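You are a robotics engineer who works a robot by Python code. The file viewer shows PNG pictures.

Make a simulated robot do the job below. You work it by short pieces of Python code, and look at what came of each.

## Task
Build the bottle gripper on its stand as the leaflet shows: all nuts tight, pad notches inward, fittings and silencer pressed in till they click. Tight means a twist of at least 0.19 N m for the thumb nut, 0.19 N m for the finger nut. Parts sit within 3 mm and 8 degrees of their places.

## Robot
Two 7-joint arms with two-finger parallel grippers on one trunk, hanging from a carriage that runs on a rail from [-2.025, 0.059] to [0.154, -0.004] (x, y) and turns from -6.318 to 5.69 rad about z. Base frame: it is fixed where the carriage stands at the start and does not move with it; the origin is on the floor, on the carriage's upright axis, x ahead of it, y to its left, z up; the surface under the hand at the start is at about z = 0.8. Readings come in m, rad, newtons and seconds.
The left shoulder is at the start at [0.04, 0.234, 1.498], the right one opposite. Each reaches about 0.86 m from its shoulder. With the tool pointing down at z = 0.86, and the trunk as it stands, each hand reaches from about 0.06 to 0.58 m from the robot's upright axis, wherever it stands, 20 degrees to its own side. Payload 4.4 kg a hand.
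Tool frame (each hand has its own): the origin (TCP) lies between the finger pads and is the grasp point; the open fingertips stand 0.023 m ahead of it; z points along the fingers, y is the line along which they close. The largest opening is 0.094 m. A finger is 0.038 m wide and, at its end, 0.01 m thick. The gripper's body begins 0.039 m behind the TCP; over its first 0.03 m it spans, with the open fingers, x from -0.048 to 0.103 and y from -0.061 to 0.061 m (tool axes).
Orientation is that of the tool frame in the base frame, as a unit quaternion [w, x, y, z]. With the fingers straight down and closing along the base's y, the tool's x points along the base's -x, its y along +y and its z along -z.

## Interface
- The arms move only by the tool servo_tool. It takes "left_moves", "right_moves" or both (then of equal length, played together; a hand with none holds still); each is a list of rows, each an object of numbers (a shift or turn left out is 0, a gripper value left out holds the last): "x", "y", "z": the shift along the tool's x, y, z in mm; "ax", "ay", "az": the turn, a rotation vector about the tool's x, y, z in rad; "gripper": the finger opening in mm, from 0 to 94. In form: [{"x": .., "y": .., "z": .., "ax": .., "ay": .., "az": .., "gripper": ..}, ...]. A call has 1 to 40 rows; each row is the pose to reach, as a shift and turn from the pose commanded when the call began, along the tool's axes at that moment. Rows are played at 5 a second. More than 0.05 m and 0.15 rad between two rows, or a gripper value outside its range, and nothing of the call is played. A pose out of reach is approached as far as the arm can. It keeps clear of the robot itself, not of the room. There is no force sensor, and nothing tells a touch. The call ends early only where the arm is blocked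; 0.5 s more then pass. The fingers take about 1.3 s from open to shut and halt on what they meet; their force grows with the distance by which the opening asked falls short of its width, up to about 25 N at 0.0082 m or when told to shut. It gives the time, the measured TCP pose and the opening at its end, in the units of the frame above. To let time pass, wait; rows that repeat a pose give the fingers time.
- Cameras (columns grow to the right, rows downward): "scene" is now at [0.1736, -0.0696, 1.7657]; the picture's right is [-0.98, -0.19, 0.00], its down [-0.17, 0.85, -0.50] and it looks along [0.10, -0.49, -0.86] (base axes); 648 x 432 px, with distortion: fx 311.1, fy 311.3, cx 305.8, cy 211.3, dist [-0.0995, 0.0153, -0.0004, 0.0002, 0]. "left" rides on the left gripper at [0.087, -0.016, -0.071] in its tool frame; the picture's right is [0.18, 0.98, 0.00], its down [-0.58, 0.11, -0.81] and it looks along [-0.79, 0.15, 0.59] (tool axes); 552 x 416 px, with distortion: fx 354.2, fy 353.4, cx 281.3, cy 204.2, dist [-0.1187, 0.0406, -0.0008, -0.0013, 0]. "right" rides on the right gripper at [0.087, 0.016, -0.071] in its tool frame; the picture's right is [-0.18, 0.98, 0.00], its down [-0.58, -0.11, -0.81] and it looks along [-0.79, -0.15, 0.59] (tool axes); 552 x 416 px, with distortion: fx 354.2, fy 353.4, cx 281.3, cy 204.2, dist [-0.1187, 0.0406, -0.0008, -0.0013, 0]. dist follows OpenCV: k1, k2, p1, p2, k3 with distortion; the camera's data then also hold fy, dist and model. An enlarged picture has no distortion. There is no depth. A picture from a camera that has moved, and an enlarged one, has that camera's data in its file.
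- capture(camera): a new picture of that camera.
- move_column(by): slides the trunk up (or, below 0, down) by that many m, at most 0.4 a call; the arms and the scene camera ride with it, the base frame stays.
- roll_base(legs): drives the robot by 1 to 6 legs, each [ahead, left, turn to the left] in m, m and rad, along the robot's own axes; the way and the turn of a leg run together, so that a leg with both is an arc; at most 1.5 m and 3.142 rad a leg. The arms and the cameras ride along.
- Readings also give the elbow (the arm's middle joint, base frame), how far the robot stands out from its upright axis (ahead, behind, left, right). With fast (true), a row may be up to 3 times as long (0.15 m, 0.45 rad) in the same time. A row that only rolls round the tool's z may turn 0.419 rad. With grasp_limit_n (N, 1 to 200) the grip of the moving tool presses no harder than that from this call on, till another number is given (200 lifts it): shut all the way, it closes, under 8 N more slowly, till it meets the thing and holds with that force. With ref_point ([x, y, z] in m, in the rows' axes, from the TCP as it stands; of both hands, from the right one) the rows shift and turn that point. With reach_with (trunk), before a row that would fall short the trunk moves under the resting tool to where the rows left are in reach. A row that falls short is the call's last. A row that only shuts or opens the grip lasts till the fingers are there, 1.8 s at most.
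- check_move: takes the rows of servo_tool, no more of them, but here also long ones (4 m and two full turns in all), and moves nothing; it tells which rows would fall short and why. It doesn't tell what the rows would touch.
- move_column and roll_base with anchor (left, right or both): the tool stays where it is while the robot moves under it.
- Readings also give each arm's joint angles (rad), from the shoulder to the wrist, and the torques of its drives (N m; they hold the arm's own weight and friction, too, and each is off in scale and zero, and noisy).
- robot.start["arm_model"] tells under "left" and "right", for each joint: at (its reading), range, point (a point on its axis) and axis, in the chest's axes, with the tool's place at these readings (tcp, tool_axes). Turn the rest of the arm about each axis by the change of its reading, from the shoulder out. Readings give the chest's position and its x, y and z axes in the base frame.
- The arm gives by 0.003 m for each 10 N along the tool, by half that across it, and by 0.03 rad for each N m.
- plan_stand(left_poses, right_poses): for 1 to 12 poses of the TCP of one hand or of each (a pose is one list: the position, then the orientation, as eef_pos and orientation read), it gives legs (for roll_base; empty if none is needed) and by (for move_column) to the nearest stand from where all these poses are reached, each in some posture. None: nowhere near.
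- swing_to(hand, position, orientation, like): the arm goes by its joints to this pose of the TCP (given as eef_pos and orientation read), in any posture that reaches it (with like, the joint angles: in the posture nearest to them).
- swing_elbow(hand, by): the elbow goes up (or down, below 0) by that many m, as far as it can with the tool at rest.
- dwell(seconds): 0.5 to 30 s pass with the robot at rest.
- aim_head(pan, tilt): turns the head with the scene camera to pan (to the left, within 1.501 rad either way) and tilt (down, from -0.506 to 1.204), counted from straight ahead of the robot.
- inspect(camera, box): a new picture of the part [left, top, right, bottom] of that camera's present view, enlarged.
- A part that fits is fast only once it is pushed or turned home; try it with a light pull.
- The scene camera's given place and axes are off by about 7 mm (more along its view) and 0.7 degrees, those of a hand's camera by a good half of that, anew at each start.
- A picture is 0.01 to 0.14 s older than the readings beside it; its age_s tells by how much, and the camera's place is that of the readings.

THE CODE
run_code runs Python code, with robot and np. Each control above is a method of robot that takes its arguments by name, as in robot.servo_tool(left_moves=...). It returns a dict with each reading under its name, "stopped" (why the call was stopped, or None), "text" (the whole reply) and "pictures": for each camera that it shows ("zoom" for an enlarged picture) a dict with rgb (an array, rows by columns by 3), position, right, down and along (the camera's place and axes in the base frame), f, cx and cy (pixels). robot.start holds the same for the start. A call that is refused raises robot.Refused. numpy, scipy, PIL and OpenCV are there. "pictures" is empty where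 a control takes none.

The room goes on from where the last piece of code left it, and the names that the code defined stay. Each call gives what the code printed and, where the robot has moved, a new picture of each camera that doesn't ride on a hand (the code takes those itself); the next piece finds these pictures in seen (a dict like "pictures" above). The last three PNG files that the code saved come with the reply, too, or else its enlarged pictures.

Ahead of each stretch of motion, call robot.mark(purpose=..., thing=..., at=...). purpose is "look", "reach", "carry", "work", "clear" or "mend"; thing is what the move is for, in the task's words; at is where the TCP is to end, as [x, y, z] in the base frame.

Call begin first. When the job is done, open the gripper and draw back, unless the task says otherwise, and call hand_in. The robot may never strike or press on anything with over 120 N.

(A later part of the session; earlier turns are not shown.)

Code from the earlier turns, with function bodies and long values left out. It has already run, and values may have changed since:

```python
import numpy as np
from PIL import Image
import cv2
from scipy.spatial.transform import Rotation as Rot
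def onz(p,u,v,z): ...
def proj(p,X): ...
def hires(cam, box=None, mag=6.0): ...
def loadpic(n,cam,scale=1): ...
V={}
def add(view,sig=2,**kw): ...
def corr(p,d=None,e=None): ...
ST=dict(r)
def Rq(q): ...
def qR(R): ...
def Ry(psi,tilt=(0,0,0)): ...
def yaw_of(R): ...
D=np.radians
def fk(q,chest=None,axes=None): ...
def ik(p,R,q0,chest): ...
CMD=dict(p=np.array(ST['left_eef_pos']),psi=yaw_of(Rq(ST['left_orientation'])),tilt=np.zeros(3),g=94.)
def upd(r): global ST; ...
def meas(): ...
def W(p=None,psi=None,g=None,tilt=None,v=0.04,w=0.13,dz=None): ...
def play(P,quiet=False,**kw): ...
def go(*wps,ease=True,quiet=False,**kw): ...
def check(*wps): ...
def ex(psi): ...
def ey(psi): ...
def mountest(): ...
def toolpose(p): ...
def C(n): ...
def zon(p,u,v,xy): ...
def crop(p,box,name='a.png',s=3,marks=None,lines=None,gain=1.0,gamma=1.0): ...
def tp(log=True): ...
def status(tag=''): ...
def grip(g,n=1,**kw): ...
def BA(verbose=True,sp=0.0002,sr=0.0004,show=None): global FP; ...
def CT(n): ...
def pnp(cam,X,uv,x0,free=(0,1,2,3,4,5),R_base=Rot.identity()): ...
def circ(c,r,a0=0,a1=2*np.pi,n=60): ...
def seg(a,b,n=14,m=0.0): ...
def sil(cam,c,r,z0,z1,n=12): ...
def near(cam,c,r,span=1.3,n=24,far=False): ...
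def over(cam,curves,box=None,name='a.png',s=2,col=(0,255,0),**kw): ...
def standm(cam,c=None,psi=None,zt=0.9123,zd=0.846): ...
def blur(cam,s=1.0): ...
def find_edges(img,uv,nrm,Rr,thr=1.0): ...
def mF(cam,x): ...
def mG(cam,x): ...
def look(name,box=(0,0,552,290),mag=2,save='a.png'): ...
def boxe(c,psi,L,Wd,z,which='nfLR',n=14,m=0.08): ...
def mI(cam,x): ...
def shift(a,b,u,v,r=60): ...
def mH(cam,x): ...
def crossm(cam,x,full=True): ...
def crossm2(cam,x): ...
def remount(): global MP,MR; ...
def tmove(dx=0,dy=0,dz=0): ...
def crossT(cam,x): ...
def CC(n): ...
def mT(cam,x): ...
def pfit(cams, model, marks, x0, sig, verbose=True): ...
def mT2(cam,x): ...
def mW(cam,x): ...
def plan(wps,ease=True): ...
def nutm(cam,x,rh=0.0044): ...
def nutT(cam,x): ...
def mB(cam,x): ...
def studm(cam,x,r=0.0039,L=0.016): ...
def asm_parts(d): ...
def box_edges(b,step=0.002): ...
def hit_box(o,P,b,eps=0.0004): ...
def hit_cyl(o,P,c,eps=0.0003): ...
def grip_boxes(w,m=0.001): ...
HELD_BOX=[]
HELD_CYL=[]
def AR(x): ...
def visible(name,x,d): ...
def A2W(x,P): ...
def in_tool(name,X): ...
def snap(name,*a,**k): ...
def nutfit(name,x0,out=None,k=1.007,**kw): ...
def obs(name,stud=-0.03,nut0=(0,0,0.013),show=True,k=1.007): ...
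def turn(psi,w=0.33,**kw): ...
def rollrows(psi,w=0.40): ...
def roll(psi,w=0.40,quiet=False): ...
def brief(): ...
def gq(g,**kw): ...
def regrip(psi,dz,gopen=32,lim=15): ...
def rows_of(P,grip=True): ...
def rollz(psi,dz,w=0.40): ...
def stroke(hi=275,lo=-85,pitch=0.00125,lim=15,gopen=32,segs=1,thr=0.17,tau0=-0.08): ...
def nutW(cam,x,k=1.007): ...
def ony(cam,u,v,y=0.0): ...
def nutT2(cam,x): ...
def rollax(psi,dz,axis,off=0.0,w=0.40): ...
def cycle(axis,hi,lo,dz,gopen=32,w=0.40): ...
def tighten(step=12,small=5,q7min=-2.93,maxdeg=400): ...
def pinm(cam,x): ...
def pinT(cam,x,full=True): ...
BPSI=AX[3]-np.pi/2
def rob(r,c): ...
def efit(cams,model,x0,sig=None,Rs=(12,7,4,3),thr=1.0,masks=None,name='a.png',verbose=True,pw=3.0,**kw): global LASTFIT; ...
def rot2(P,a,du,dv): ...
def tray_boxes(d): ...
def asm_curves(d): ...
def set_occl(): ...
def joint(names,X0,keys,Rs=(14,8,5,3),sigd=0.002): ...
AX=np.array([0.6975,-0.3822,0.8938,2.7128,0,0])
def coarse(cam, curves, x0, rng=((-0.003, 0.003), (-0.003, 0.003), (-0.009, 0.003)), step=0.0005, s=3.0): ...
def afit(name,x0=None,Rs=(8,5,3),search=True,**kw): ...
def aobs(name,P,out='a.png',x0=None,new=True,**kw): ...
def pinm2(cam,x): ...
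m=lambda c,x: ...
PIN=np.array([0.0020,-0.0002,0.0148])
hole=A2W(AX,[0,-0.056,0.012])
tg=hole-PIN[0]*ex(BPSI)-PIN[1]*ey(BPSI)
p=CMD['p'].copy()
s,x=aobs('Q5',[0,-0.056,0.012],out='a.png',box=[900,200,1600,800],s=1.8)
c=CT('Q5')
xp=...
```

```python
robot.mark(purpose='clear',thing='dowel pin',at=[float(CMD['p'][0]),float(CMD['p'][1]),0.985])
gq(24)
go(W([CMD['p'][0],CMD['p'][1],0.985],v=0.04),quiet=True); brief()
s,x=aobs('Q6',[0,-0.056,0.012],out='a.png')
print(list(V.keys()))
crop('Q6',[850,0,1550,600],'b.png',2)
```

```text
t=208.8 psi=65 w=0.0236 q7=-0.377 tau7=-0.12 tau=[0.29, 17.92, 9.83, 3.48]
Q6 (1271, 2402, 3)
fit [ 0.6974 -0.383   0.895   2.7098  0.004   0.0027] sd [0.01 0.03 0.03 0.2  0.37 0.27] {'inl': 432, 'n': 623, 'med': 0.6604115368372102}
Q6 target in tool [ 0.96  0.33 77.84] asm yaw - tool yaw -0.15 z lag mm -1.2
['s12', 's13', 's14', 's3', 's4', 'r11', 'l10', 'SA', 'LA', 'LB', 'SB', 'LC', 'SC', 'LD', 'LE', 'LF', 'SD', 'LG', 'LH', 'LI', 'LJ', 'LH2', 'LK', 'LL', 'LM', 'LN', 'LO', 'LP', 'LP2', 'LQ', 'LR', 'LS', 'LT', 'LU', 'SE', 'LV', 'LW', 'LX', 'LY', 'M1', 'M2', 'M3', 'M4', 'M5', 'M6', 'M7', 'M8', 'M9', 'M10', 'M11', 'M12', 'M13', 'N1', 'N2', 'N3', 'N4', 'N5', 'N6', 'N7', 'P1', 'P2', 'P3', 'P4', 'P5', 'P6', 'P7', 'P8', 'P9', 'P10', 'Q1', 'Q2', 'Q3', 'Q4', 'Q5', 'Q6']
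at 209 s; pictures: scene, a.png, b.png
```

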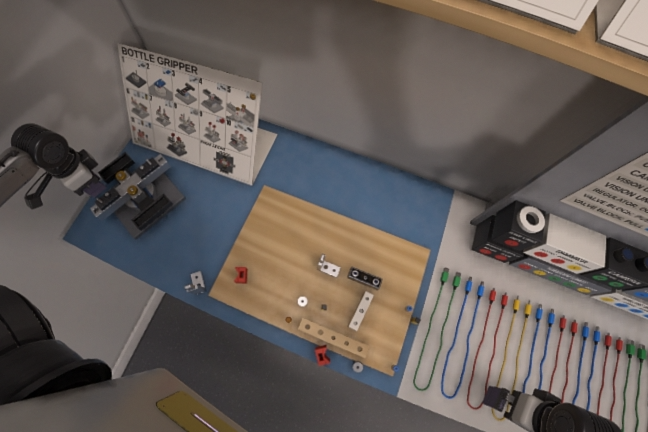

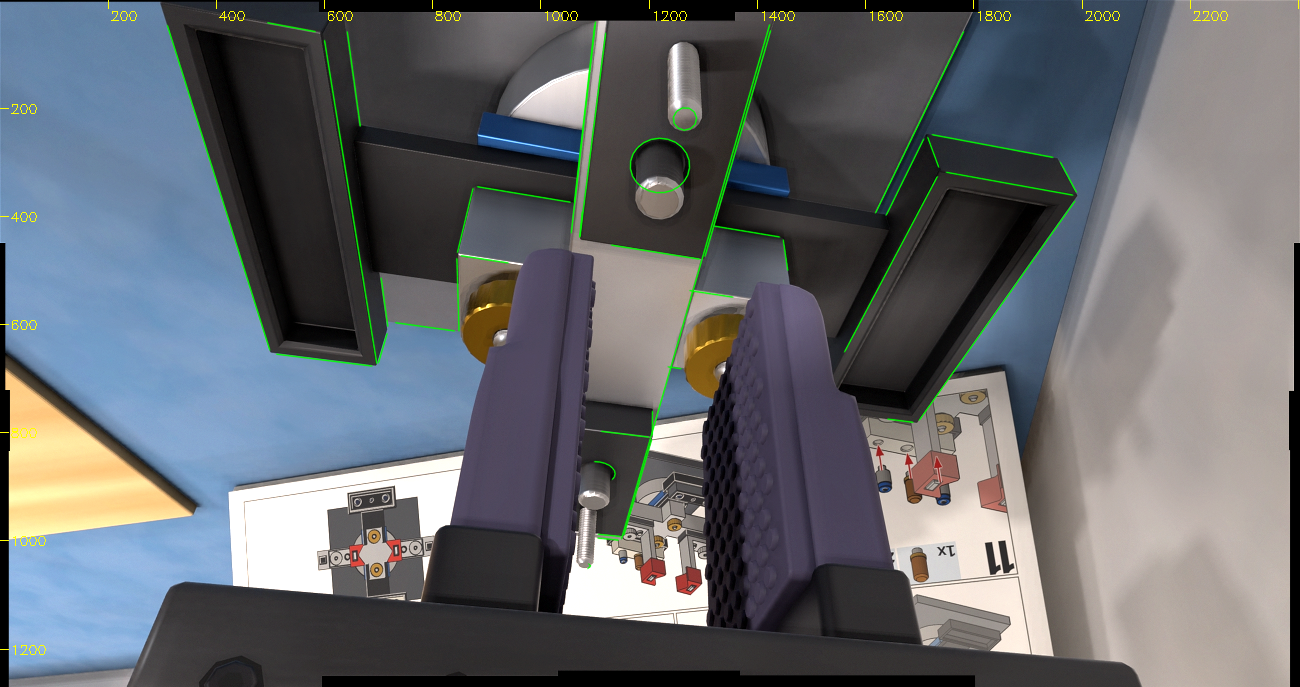

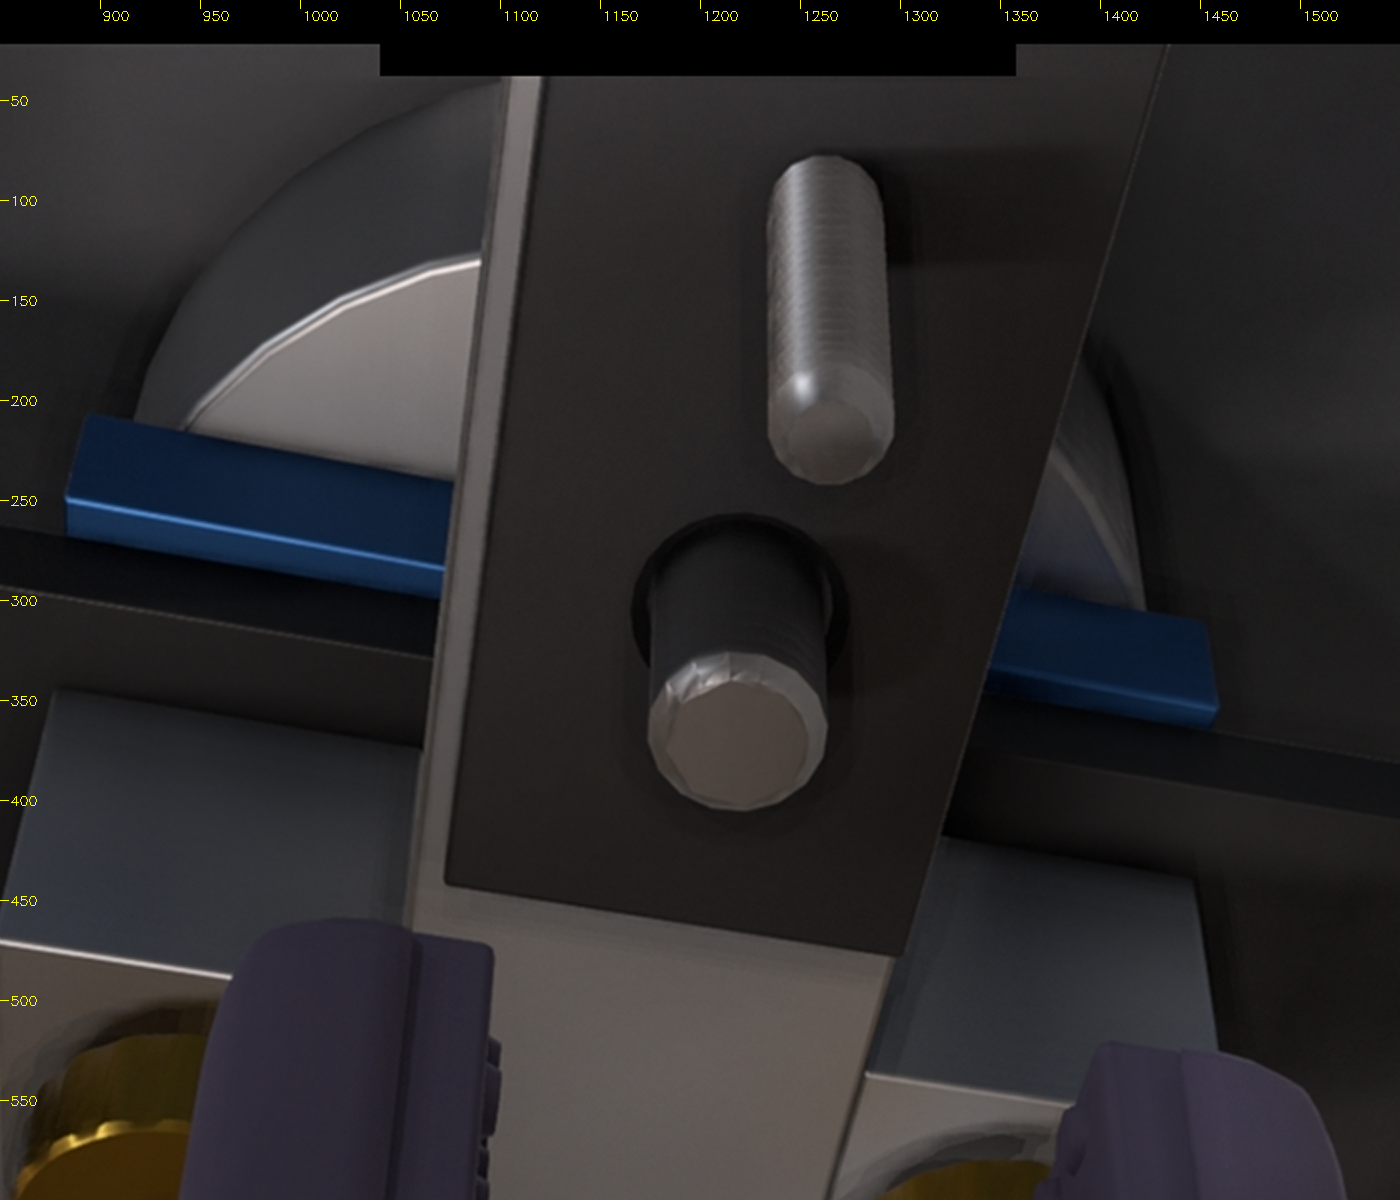

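```python
r=robot.inspect(camera='scene',box=[120,88,228,160]); z=r['pictures']['zoom']; print(z['rgb'].shape)
Image.fromarray(z['rgb']).resize((1296,864),Image.BICUBIC).save('a.png')
# pocket in earlier close views
for n in ['LT','LU','LV','LW','LX','LY','M1','N1','P1','P2','P3','P4','P5','P6','P7','P8','P9','P10']:
    c=CC(n); 
    print(n,V[n]['cmd']['p'].round(3),round(np.degrees(V[n]['cmd']['psi'])),proj(c,A2W(AX,[[0,0.105,0],[0,-0.105,0]])).round().tolist())
```

```text
(436, 648, 3)
LT [ 0.696 -0.382  0.947] 246 [[1609.0, -1418.0], [1089.0, 976.0]]
LU [ 0.7   -0.381  0.946] 246 [[1685.0, -1491.0], [1105.0, 979.0]]
LV [ 0.699 -0.381  0.932] 246 [[1744.0, -1540.0], [1099.0, 1055.0]]
LW [ 0.699 -0.382  0.892] 246 [[2090.0, -1845.0], [1082.0, 1299.0]]
LX [ 0.518 -0.424  0.855] 205 [[122.0, 1550.0], [1129.0, 1727.0]]
LY [ 0.517 -0.424  0.826] 205 [[-900.0, 2349.0], [794.0, 2397.0]]
M1 [ 0.725 -0.394  0.945] 270 [[2923.0, -795.0], [622.0, 1305.0]]
N1 [ 0.505 -0.273  0.855] 215 [[-4623.0, 943.0], [67.0, 1649.0]]
P1 [ 0.219 -0.336  0.865] 55 [[12069.0, 710.0], [-4578.0, 2555.0]]
P2 [ 0.219 -0.336  0.865] 55 [[16588.0, 615.0], [-8382.0, 3382.0]]
P3 [ 0.216 -0.339  0.844] 55 [[22404.0, 1028.0], [-7173.0, 2655.0]]
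P4 [ 0.27  -0.345  0.925] 55 [[8667.0, -160.0], [-12677.0, 6415.0]]
P5 [ 0.674 -0.436  0.953] 65 [[1146.0, 706.0], [3111.0, -8539.0]]
P6 [ 0.672 -0.436  0.944] 65 [[1153.0, 755.0], [3876.0, -11226.0]]
P7 [ 0.673 -0.437  0.936] 65 [[1147.0, 798.0], [5117.0, -16398.0]]
P8 [ 0.673 -0.437  0.928] 65 [[1146.0, 849.0], [8080.0, -27983.0]]
P9 [ 0.673 -0.437  0.925] 65 [[1145.0, 869.0], [10805.0, -38685.0]]
P10 [ 0.673 -0.437  0.93 ] 65 [[1146.0, 833.0], [6767.0, -22825.0]]
at 209 s; pictures: a.png
```

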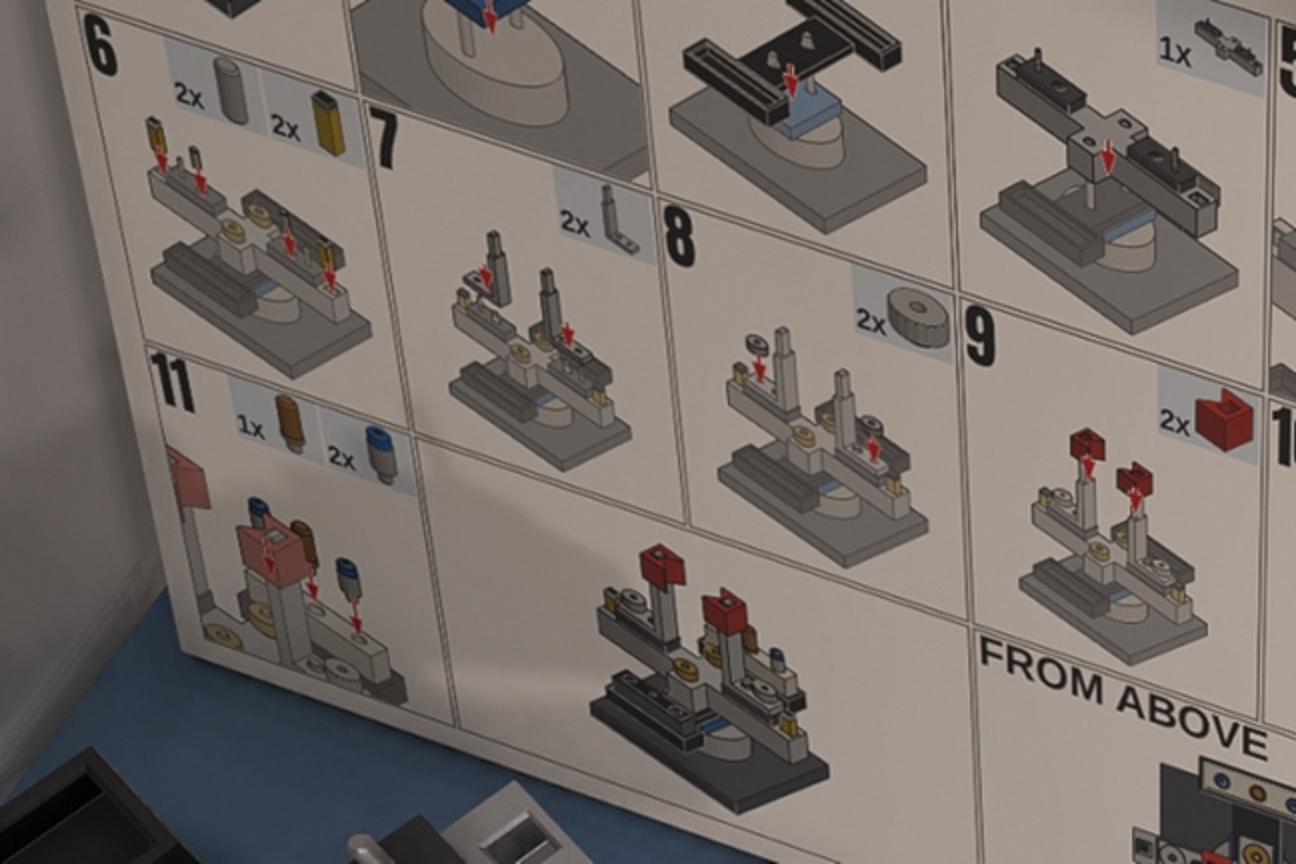

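```python
S1=np.array([0.1064,-0.2855,0.839]); S2=np.array([-0.1205,-0.3348,0.832])
for n in V:
    try: c=C(n)
    except Exception as e: continue
    h,w=c['rgb'].shape[:2]
    o=[]
    for S in (S1,S2):
        q=proj(c,S[None])[0]; d=(S-c['position'])@c['along']
        if d>0 and 20<q[0]<w-20 and 20<q[1]<h-20: o.append((q.round().tolist(),round(np.linalg.norm(S-c['position']),3)))
        else: o.append(None)
    if any(o): print(n,o)
```

```text
s13 [([586.0, 190.0], np.float64(0.942)), None]
s3 [([374.0, 241.0], np.float64(0.942)), ([582.0, 240.0], np.float64(1.002))]
SA [([1556.0, 902.0], np.float64(0.907)), ([2055.0, 983.0], np.float64(0.954))]
SB [([1785.0, 1121.0], np.float64(0.788)), ([2359.0, 1214.0], np.float64(0.841))]
SC [([1493.0, 978.0], np.float64(0.788)), ([2067.0, 1071.0], np.float64(0.841))]
SD [([1493.0, 977.0], np.float64(0.788)), ([2067.0, 1070.0], np.float64(0.841))]
LP [([2107.0, 1197.0], np.float64(0.336)), None]
LP2 [([2107.0, 1197.0], np.float64(0.336)), None]
LS [([2258.0, 674.0], np.float64(0.334)), None]
Q1 [([733.0, 1082.0], np.float64(0.22)), None]
at 209 s; pictures: none, as the robot has not moved
```

```python
snap('SF',[95,150,430,385],6,'scene',save='bigs.png')
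i1=crop('SF',[1400,880,1600,1080],None,3,gain=1.3); i2=crop('SF',[1970,970,2170,1170],None,3,gain=1.3)
Image.fromarray(np.hstack([i1,i2])).save('a.png')
i1=crop('Q1',[620,850,900,1200],None,2); i2=crop('LS',[2120,530,2400,880],None,2)
Image.fromarray(np.hstack([i1,i2])).save('b.png')
crop('SF',[1100,600,2200,1400],'c.png',1.15,gain=1.2); print(V['SF']['rgb'].shape)
```

```text
SF (1528, 2176, 3)
(1528, 2176, 3)
at 209 s; pictures: a.png, b.png, c.png
```

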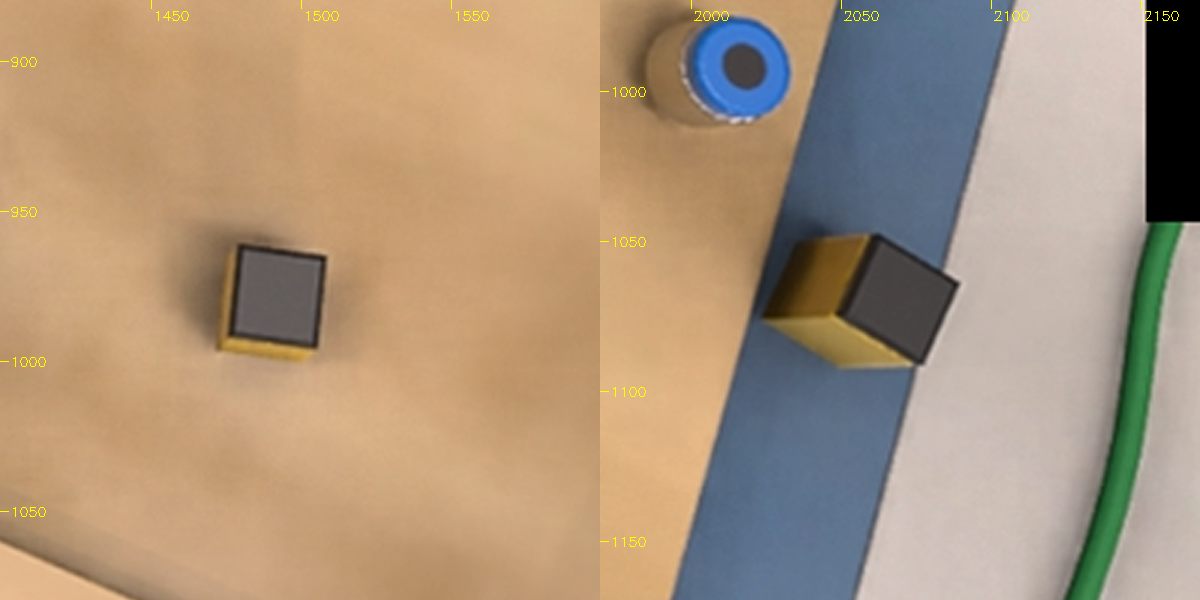

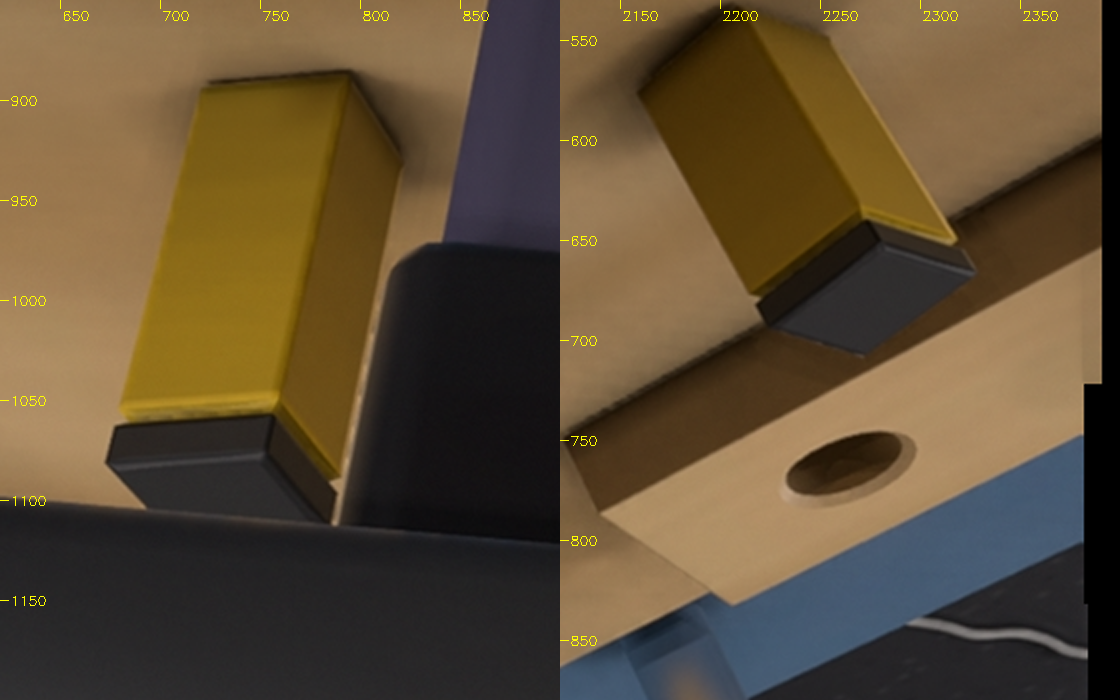

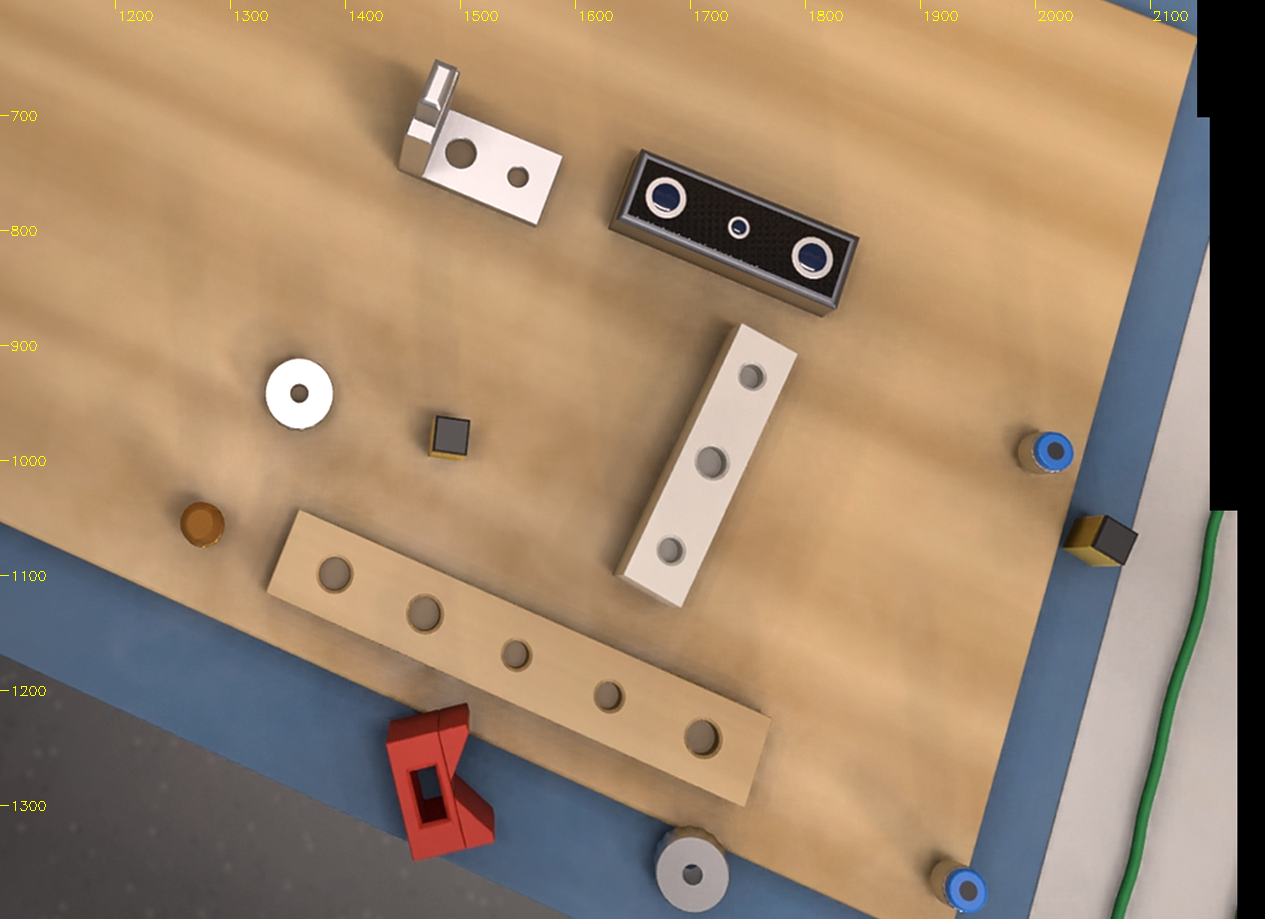

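```python
def boxedges(cam,c,R,hx,hy,z0,z1,n=14,trim=0.12,which=None):
    # visible edges of a box; c origin, R rotation, local z range z0..z1
    cl=R.inv().apply(cam['position']-c)
    lo=np.array([-hx,-hy,z0]); hi=np.array([hx,hy,z1])
    out=[]
    for ax in range(3):
        o=[a for a in range(3) if a!=ax]
        for s0 in (0,1):
            for s1 in (0,1):
                v0=(cl[o[0]]>hi[o[0]]) if s0 else (cl[o[0]]<lo[o[0]])
                v1=(cl[o[1]]>hi[o[1]]) if s1 else (cl[o[1]]<lo[o[1]])
                key=(ax,s0,s1)
                if which is not None:
                    if key not in which: continue
                elif not (v0 or v1): continue
                a=lo.copy(); b=lo.copy(); b[ax]=hi[ax]
                for k,s in zip(o,(s0,s1)): a[k]=b[k]=hi[k] if s else lo[k]
                out.append((key,R.apply(seg(a+(b-a)*trim,b-(b-a)*trim,n))+c))
    return out
def boxfit(cams,x0,sig,Rs=(8,5,3),drop=(),**kw):
    # x: cx,cy,cz(top),yaw,hx,hy,h   (world frame, upright)
    if isinstance(cams,dict): cams=[cams]
    keys={id(c):[k for k,_ in boxedges(c,np.array(x0[:3]),Rot.from_euler('z',x0[3]),x0[4],x0[5],-x0[6],0) if k not in drop] for c in cams}
    m=lambda c,x:[e for _,e in boxedges(c,x[:3],Rot.from_euler('z',x[3]),x[4],x[5],-x[6],0,which=keys[id(c)])]
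    return efit(cams,m,x0,sig=sig,Rs=Rs,**kw)
c=C('SF')
def corners(c,pts,z): 
    P=np.array([onz(c,u,v,z) for u,v in pts]); e=np.roll(P,-1,0)-P
    print('centre',P.mean(0).round(4),'sides',(np.linalg.norm(e,axis=1)*1000).round(1),'dirs',np.degrees(np.arctan2(e[:,1],e[:,0])).round(1)); return P
corners(c,[(1478.5,960.5),(1508.5,964.5),(1505,995.5),(1475.5,991)],0.839)
corners(c,[(2061,1047),(2089,1063.5),(2076.5,1091),(2048,1074.5)],0.832)
q=CC('Q1')
corners(q,[(720,892),(795,886),(821,930)],0.808)
```

```text
centre [ 0.1072 -0.2853  0.839 ] sides [12.2 12.  11.9 11.8] dirs [-166.3  102.8   12.7  -76. ]
centre [-0.1203 -0.3356  0.832 ] sides [12.2 12.1 12.3 12.3] dirs [ 170.1   79.2   -9.3 -101.4]
centre [ 0.105  -0.2831  0.808 ] sides [12.2 12.1 16.9] dirs [ 13.5 -78.3 147.7]
at 209 s; pictures: none, as the robot has not moved
```

```python
ims=[]
for n in ['SF','LU','P5','Q6']:
    c=C(n) if n=='SF' else CC(n)
    for sv in (1,-1):
        X=A2W(AX,[0,sv*0.105,0]); q=proj(c,X[None])[0]; h,w=c['rgb'].shape[:2]
        if 60<q[0]<w-60 and 60<q[1]<h-60:
            k=c['f']*0.022/np.linalg.norm(X-c['position']); print(n,sv,q,k)
            im=crop(c,[q[0]-k,q[1]-k,q[0]+k,q[1]+k],None,420/(2*k),gain=1.2); ims.append(cv2.resize(im,(420,420)))
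while len(ims)%3: ims.append(np.zeros((420,420,3),np.uint8))
Image.fromarray(np.vstack([np.hstack(ims[i:i+3]) for i in range(0,len(ims),3)])).save('a.png')
for n in ['LM','LN','LO','LP','LQ','LR','LS']: print(n,V[n]['cmd']['p'].round(3),round(np.degrees(V[n]['cmd']['psi'])))
ims=[cv2.resize(V[n]['rgb'],(640,339),interpolation=cv2.INTER_AREA) for n in ['LD','LE','LP','LQ','LR','LS']]
Image.fromarray(np.vstack([np.hstack(ims[i:i+2]) for i in range(0,6,2)])).save('b.png')
```

```text
SF 1 [486.9523  85.6048] 44.227539273073276
SF -1 [ 64.1403 394.334 ] 43.328632792121184
LU -1 [1104.8309  978.8688] 134.50495835374062
P5 1 [1146.2507  706.1921] 163.10295810229997
Q6 1 [1076.3167  958.4441] 103.95257502259278
Traceback (most recent call last):
  File "code105", line 11, in <module>
    for n in ['LM','LN','LO','LP','LQ','LR','LS']: print(n,V[n]['cmd']['p'].round(3),round(np.degrees(V[n]['cmd']['psi'])))
                                                           ~~~~^^^^^^^
KeyError: 'cmd'
at 209 s; pictures: a.png
```

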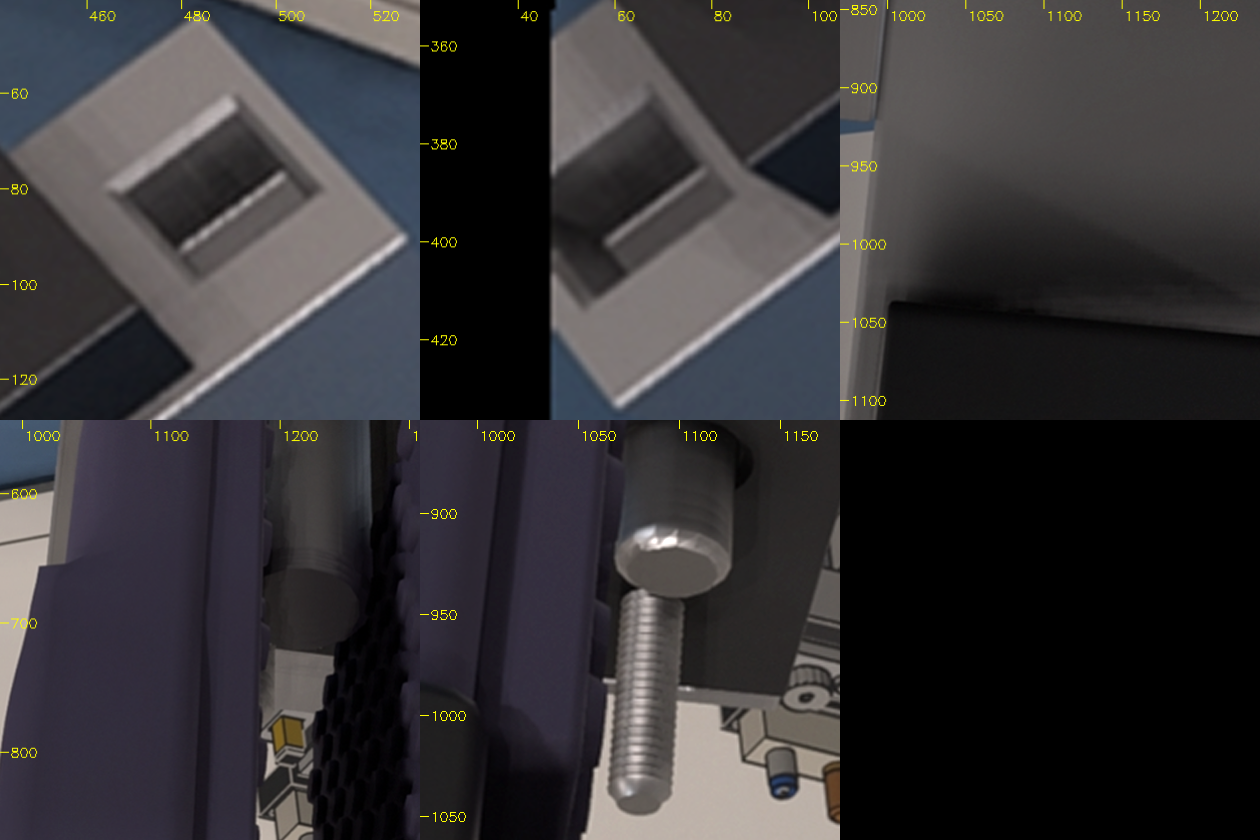

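```python
c=C('SF')
def W2A(x,P): return AR(x).inv().apply(P-x[:3]) if callable(AR) else None
def ona(c,u,v,z,x=AX): return W2A(x,onz(c,u,v,x[2]+z))
for nm,q in dict(b1=(483.5,44),b2=(528,90),p1=(463.8,79.3),p2=(490.8,60),p3=(510,80.5),p4=(483,100),i1=(468,81),i2=(491,64.5)).items(): print(nm,(ona(c,*q,0)*1000).round(1))
for z in (-0.008,-0.010,-0.012,-0.014): print(z,(ona(c,479.5,92,z)*1000).round(1),(ona(c,501,76.5,z)*1000).round(1))
ims=[cv2.resize(V[n]['rgb'],(640,339),interpolation=cv2.INTER_AREA) for n in ['LD','LE','LP','LQ','LR','LS']]
Image.fromarray(np.vstack([np.hstack(ims[i:i+2]) for i in range(0,6,2)])).save('b.png')
```

```text
b1 [-18.8 116.2   0. ]
b2 [ 14.5 116.7   0. ]
p1 [-9.8 99.5  0. ]
p2 [ -9.7 113.8   0. ]
p3 [  4.9 113.8   0. ]
p4 [ 4.8 99.5  0. ]
i1 [ -7.8 100.3   0. ]
i2 [ -7.7 112.5   0. ]
-0.008 [ -5.9 100.9  -8. ] [ -5.8 112.4  -8. ]
-0.01 [ -7.5 101.  -10. ] [ -7.4 112.5 -10. ]
-0.012 [ -9.1 101.  -12. ] [ -9.  112.6 -12. ]
-0.014 [-10.6 101.1 -14. ] [-10.6 112.6 -14. ]
at 209 s; pictures: b.png
```

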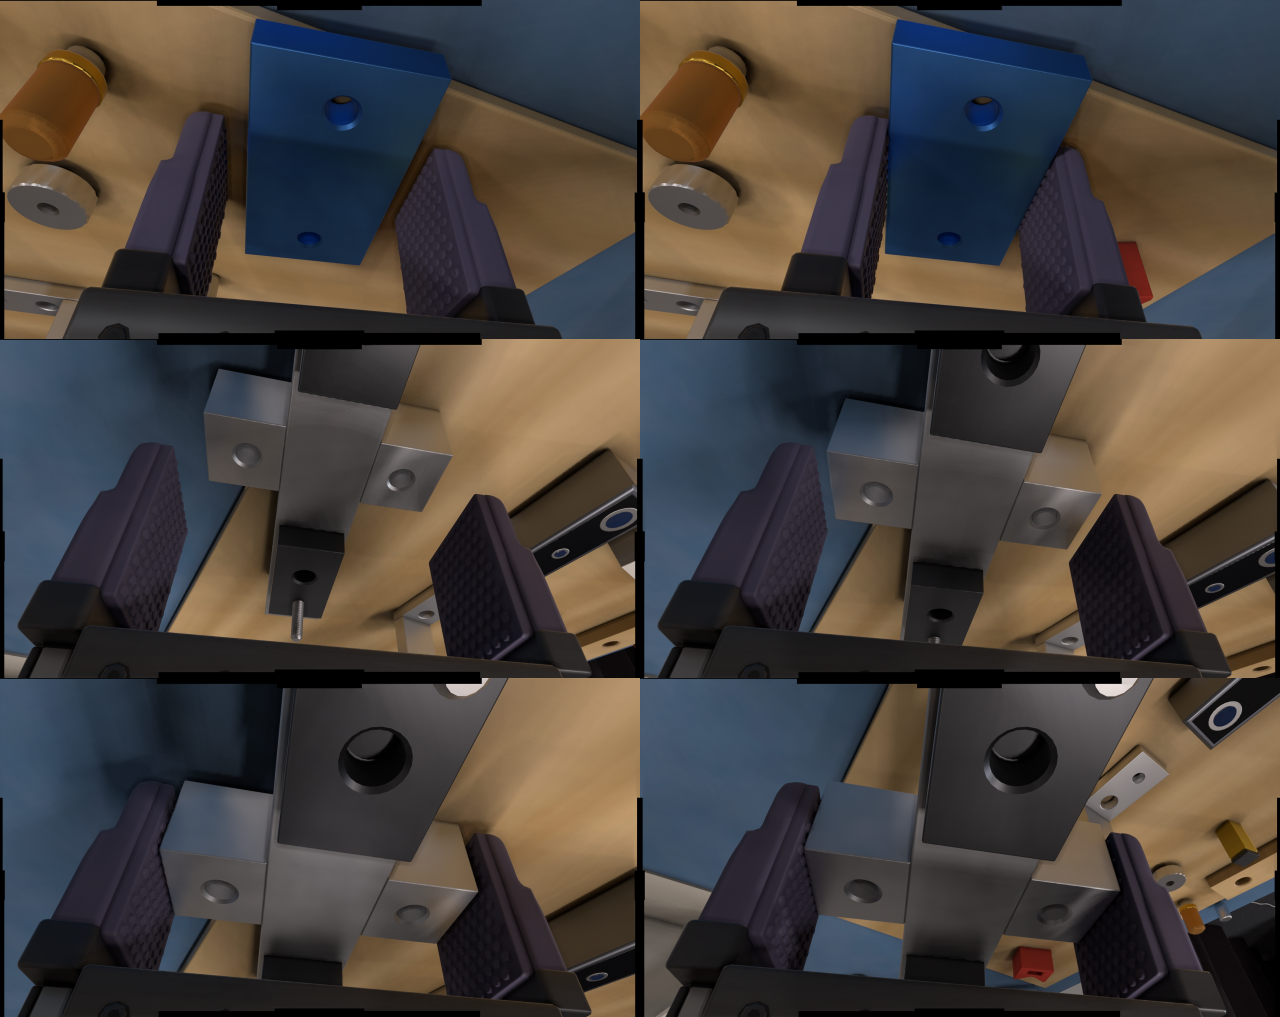

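```python
s0=robot.start['pictures']['scene']; s1=robot.capture(camera='scene')['pictures']['scene']
print(s0['position'],s0['along'],s1['position'],s1['along'])
Image.fromarray(np.hstack([s0['rgb'],s1['rgb']])).save('a.png')
print({k:ST[k] for k in ST if 'elbow' in k or 'chest' in k})
```

```text
[ 0.1736 -0.0696  1.7657] [ 0.0967 -0.4932 -0.8645] [ 0.1382 -0.2166  1.6345] [ 0.126  -0.339  -0.9323]
{'left_elbow': [0.7063, -0.0149, 1.2281], 'right_elbow': [-0.2795, 0.1031, 1.0668], 'chest position': [0.1493, -0.0043, 1.3773], 'chest axes': [[-0.1937, -0.9811, 0.0], [0.9811, -0.1937, 0.0001], [-0.0001, 0.0001, 1.0]]}
at 209 s; pictures: a.png
```

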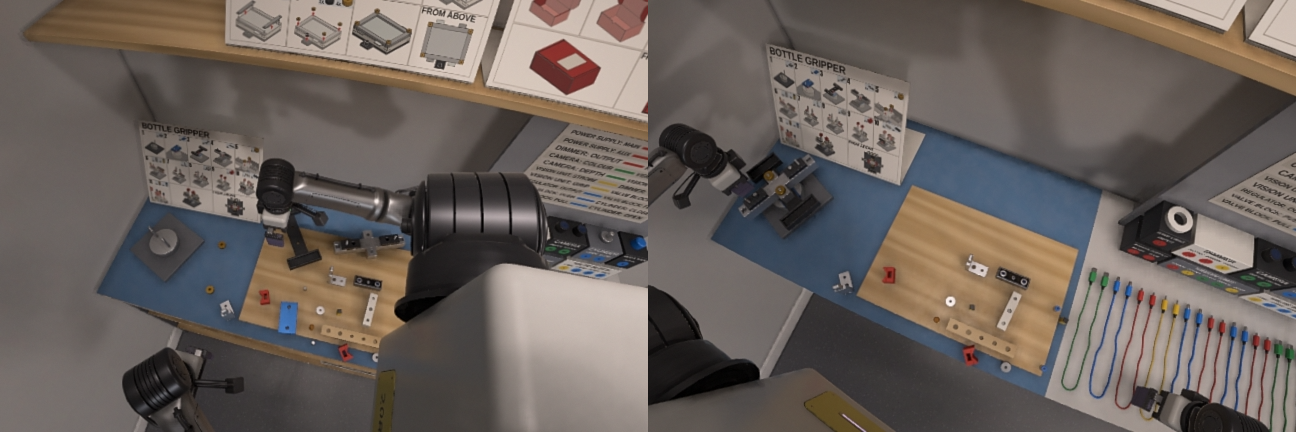

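```python
def ray(p,u,v):
    K=np.array([[p['f'],0,p['cx']],[0,p.get('fy',p['f']),p['cy']],[0,0,1]]); d=np.array(p.get('dist',[0]*5),float)
    xy=cv2.undistortPoints(np.array([[[u,v]]],float),K,d)[0,0]
    r=xy[0]*np.array(p['right'])+xy[1]*np.array(p['down'])+np.array(p['along']); return r/np.linalg.norm(r)
n0=np.cross(ray(s0,100,47),ray(s0,560,120)); n1=np.cross(ray(s1,352,0),ray(s1,647,95))
for xx in (0.0,0.4,0.8):
    A=np.array([n0[1:],n1[1:]]); b=np.array([n0@s0['position']-n0[0]*xx,n1@s1['position']-n1[0]*xx]); print(xx,np.linalg.solve(A,b))
for zz in (1.3,1.35,1.4,1.45):
    r=ray(s0,28,41); t=(zz-s0['position'][2])/r[2]; print(zz,np.array(s0['position'])+t*r)
```

```text
0.0 [-0.5288  1.4246]
0.4 [-0.6771  1.331 ]
0.8 [-0.8254  1.2374]
1.3 [ 1.1619 -0.7561  1.3   ]
1.35 [ 1.0558 -0.6823  1.35  ]
1.4 [ 0.9497 -0.6086  1.4   ]
1.45 [ 0.8436 -0.5349  1.45  ]
at 209 s; pictures: none, as the robot has not moved
```

```python
S1=np.array([0.1055,-0.2845,0.839]); ps=D(102.5)
tg=S1-0.010*ex(ps); tg[2]=0.880
robot.mark(purpose='reach',thing='sensor',at=[float(tg[0]),float(tg[1]),0.8525])
go(W([0.55,-0.32,0.975],psi=D(75),g=26,v=0.045),W([0.20,-0.295,0.925],psi=D(99),v=0.045),W([tg[0]+0.012,tg[1],0.897],psi=ps,v=0.035),W(tg,v=0.025))
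snap('R1',save=None)
cam=CC('R1')
x=boxfit(cam,[S1[0],S1[1],0.838,ps,0.006,0.006,0.030],[0.003,0.003,0.001,0.05,0.0005,0.0005,0.001],Rs=(20,12,6,3),name='a.png')
print(in_tool('R1',x[:3])*1000,np.degrees(x[3]))
```

```text
t=212.5 pos=[ 0.1072 -0.2943  0.8792] err_mm=[-0.49 -0.01 -0.83] psi=102.5 dpsi=-0.29 tilt=[-0.0008  0.0005] w=0.0257
   q=[-0.065, 0.01, -0.682, 1.845, -0.035, -1.791, 1.084] tau=[7.79, -6.66, -0.18, 9.5, 0.12, 0.09, -0.1] stop=None
R1 (1271, 2402, 3)
fit [ 0.1067 -0.2852  0.8385  1.8256  0.0071  0.006   0.0303] sd [0.1  0.21 0.31 2.67 0.03 0.02 0.11] {'inl': 108, 'n': 126, 'med': 0.34855239267582155}
[ 9.0229  1.0004 41.5459] 104.5992897617344
at 213 s; pictures: scene, a.png
```

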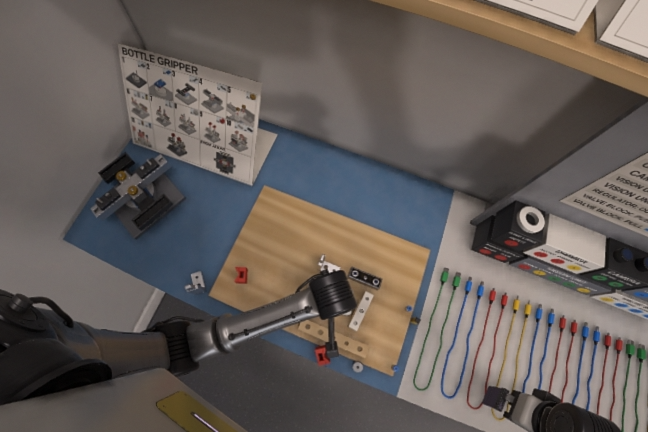

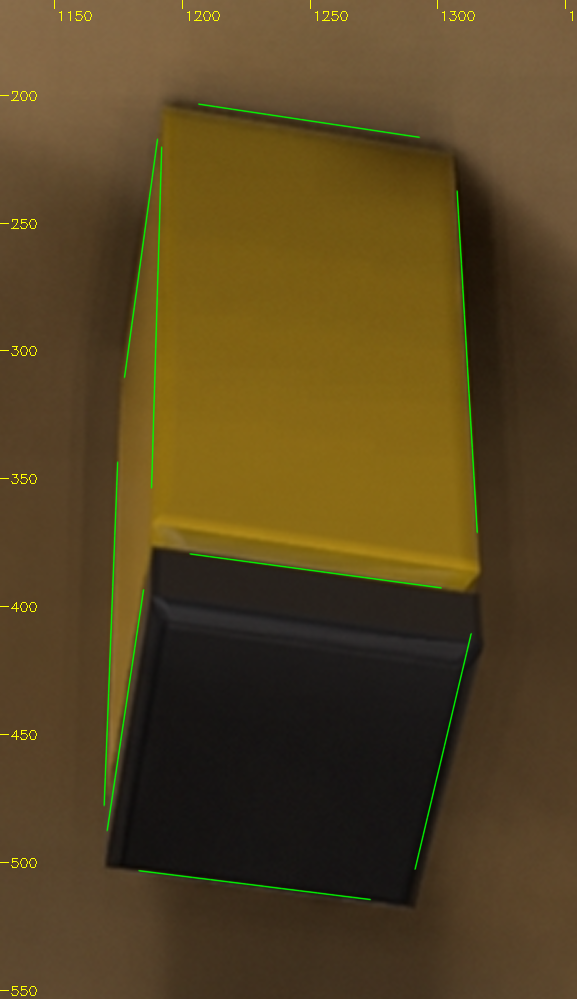

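```python
def sensW(cam,x):
    # x: cx,cy,ztop,yaw,a,h,cap   ; tool x roughly along yaw
    R=Rot.from_euler('z',x[3]); a=x[4]; h=x[5]; c=x[6]; t=0.7*a
    E=[seg([a,-t,-h],[a,t,-h],14),seg([a,-t,-c],[a,t,-c],14),seg([-a,-t,-0.0003],[-a,t,-0.0003],14),
       seg([a,-a,-h+0.003],[a,-a,-c-0.002],20),seg([-t,-a,-0.0003],[t,-a,-0.0003],10),
       seg([-a,a,-h+0.003],[-a,a,-c-0.002],20),seg([-t,a,-h],[t,a,-h],10),seg([a,a,-h+0.003],[a,a,-c-0.002],20)]
    return [R.apply(e)+x[:3] for e in E]
x=efit(cam,sensW,[0.1066,-0.2846,0.8395,D(104),0.006,0.0315,0.003],sig=[0.003,0.003,0.002,0.05,0.00003,0.002,0.002],Rs=(10,6,3),name='a.png')
print(in_tool('R1',x[:3])*1000,np.degrees(x[3]),'bottom z',x[2]-x[5])
```

```text
fit [ 0.1065 -0.2845  0.841   1.8115  0.006   0.0328  0.0031] sd [0.08 0.18 0.25 2.44 0.01 0.13 0.07] {'inl': 121, 'n': 122, 'med': 0.11526701498668593}
[ 9.7714  0.935  38.977 ] 103.79133338985369 bottom z 0.8082695085379663
at 213 s; pictures: a.png
```

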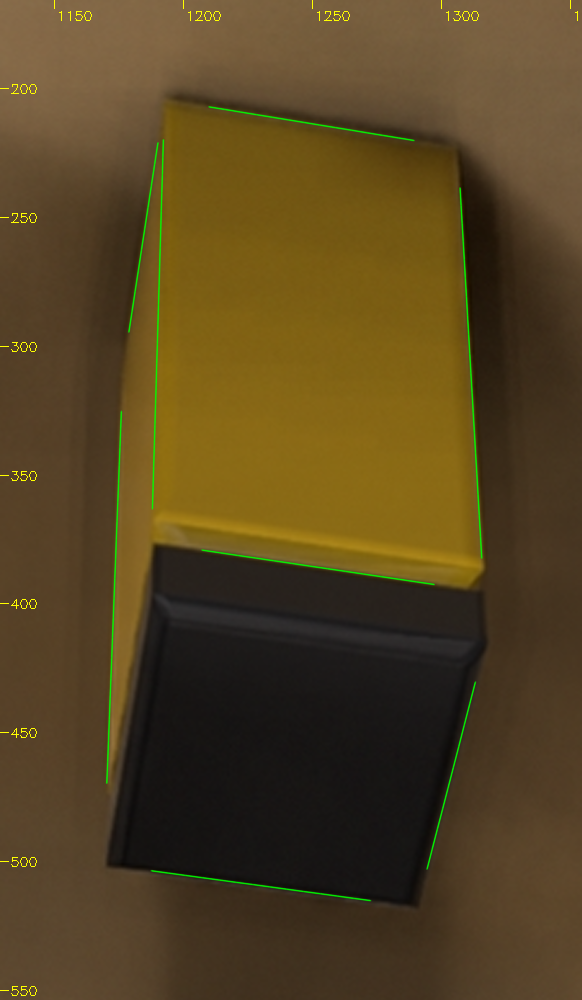

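```python
tg=tmove(-0.0003,0.0008,0.0285)
go(W(tmove(-0.0003,0.0008,0.012),psi=D(103.6),v=0.025),W(tg,v=0.02),quiet=True)
gq(0); brief()
snap('R2',save=None)
def sensT(cam,x,ids=(0,1,3,7)):
    # x: top centre in tool frame, rx, ry, rz
    R=Rot.from_rotvec(x[3:6]); a=0.006; h=0.0328; c=0.0031; t=0.7*a
    E=[seg([a,-0.3*a,h],[a,t,h],14),seg([a,-0.3*a,c],[a,t,c],14),seg([-a,0,0.0003],[-a,t,0.0003],8),
       seg([a,a,h-0.002],[a,a,c+0.002],24),None,None,None,seg([a,-a,h-0.002],[a,-a,h-0.009],10)]
    return [R.apply(E[i])+x[:3] for i in ids]
xs=efit(CT('R2'),lambda c,x:sensT(c,x,(0,1,2,3,7)),[0.010,0,0.0105,0,0,0],sig=[0.002,0.001,0.002,0.02,0.02,0.01],Rs=(10,6,3),name='a.png')
```

```text
t=214.1 psi=104 w=0.0114 q7=1.096 tau7=-0.04 tau=[7.64, -7.35, -0.49, 8.99]
R2 (1271, 2402, 3)
fit [ 0.0104 -0.0002  0.01   -0.0175 -0.0054  0.0016] sd [0.18 0.08 0.19 2.7  2.06 3.2 ] {'inl': 63, 'n': 70, 'med': 0.29403108647580967}
at 214 s; pictures: scene, a.png
```

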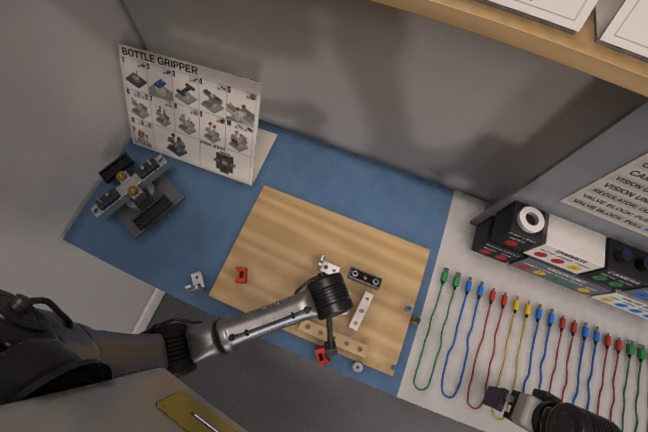

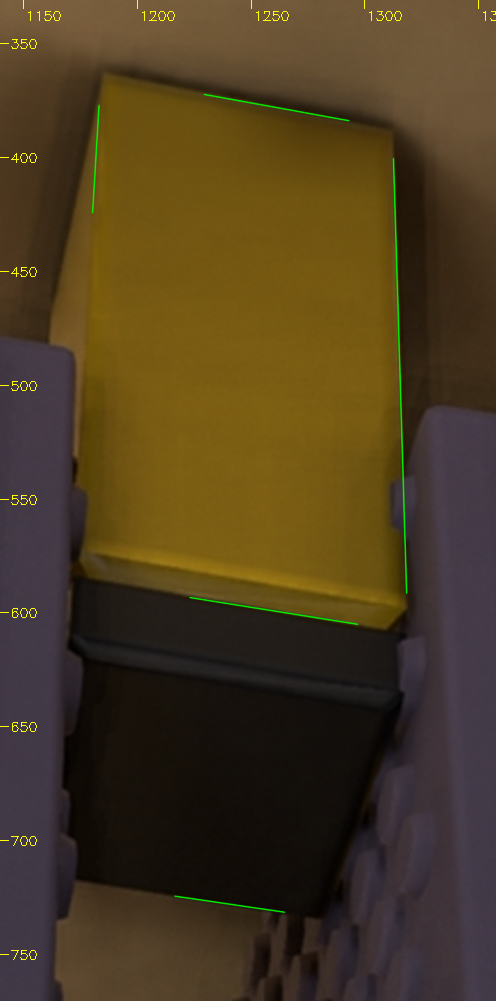

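```python
SEN=np.array([0.0104,0.0,0.010])
pk=A2W(AX,[0,0.106,0])
tg=pk-SEN[0]*ex(BPSI); tg[2]=0.950
robot.mark(purpose='carry',thing='sensor',at=[float(tg[0]),float(tg[1]),0.925])
p=CMD['p'].copy()
go(W(dz=0.02,v=0.03),W([p[0]+0.025,p[1]-0.003,0.915],v=0.04),W([0.30,-0.33,0.96],psi=D(90),v=0.045),W([0.58,-0.462,0.968],psi=BPSI+0.03,v=0.045),W([tg[0]-0.008,tg[1]+0.003,0.964],psi=BPSI,v=0.035),W(tg,v=0.02))
HELD_BOX[:]=[((0.0044,0.0164),(-0.006,0.006),(0.010,0.0428))]
s,x=aobs('R3',[0,0.106,0],out='a.png')
xs=efit(CT('R3'),lambda c,x:sensT(c,x,(0,1,2,3,7)),[0.0104,0,0.010,0,0,0],sig=[0.002,0.001,0.002,0.02,0.02,0.01],Rs=(8,5,3),name='b.png',box=[950,100,1550,760],s=1.6)
```

```text
t=217.9 pos=[ 0.6501 -0.4895  0.9504] err_mm=[ 0.99 -1.44  0.39] psi=65.4 dpsi=0.25 tilt=[ 0.0028 -0.0045] w=0.0113
   q=[-0.054, 1.014, -0.068, 1.501, 1.014, -1.426, -0.253] tau=[11.42, 24.66, 9.28, 5.1, -0.06, -0.03, -0.01] stop=None
R3 (1271, 2402, 3)
fit [ 0.6968 -0.3818  0.895   2.7086 -0.001   0.    ] sd [0.09 0.1  0.14 1.1  0.91 0.88] {'inl': 81, 'n': 116, 'med': 0.6071621115426916}
R3 target in tool [10.45 -1.22 54.9 ] asm yaw - tool yaw -0.22 z lag mm -1.2
fit [ 0.0103 -0.0002  0.0102 -0.0138 -0.0055  0.0016] sd [0.17 0.07 0.18 2.5  2.03 3.19] {'inl': 66, 'n': 70, 'med': 0.35316426691875485}
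at 218 s; pictures: scene, a.png, b.png
```

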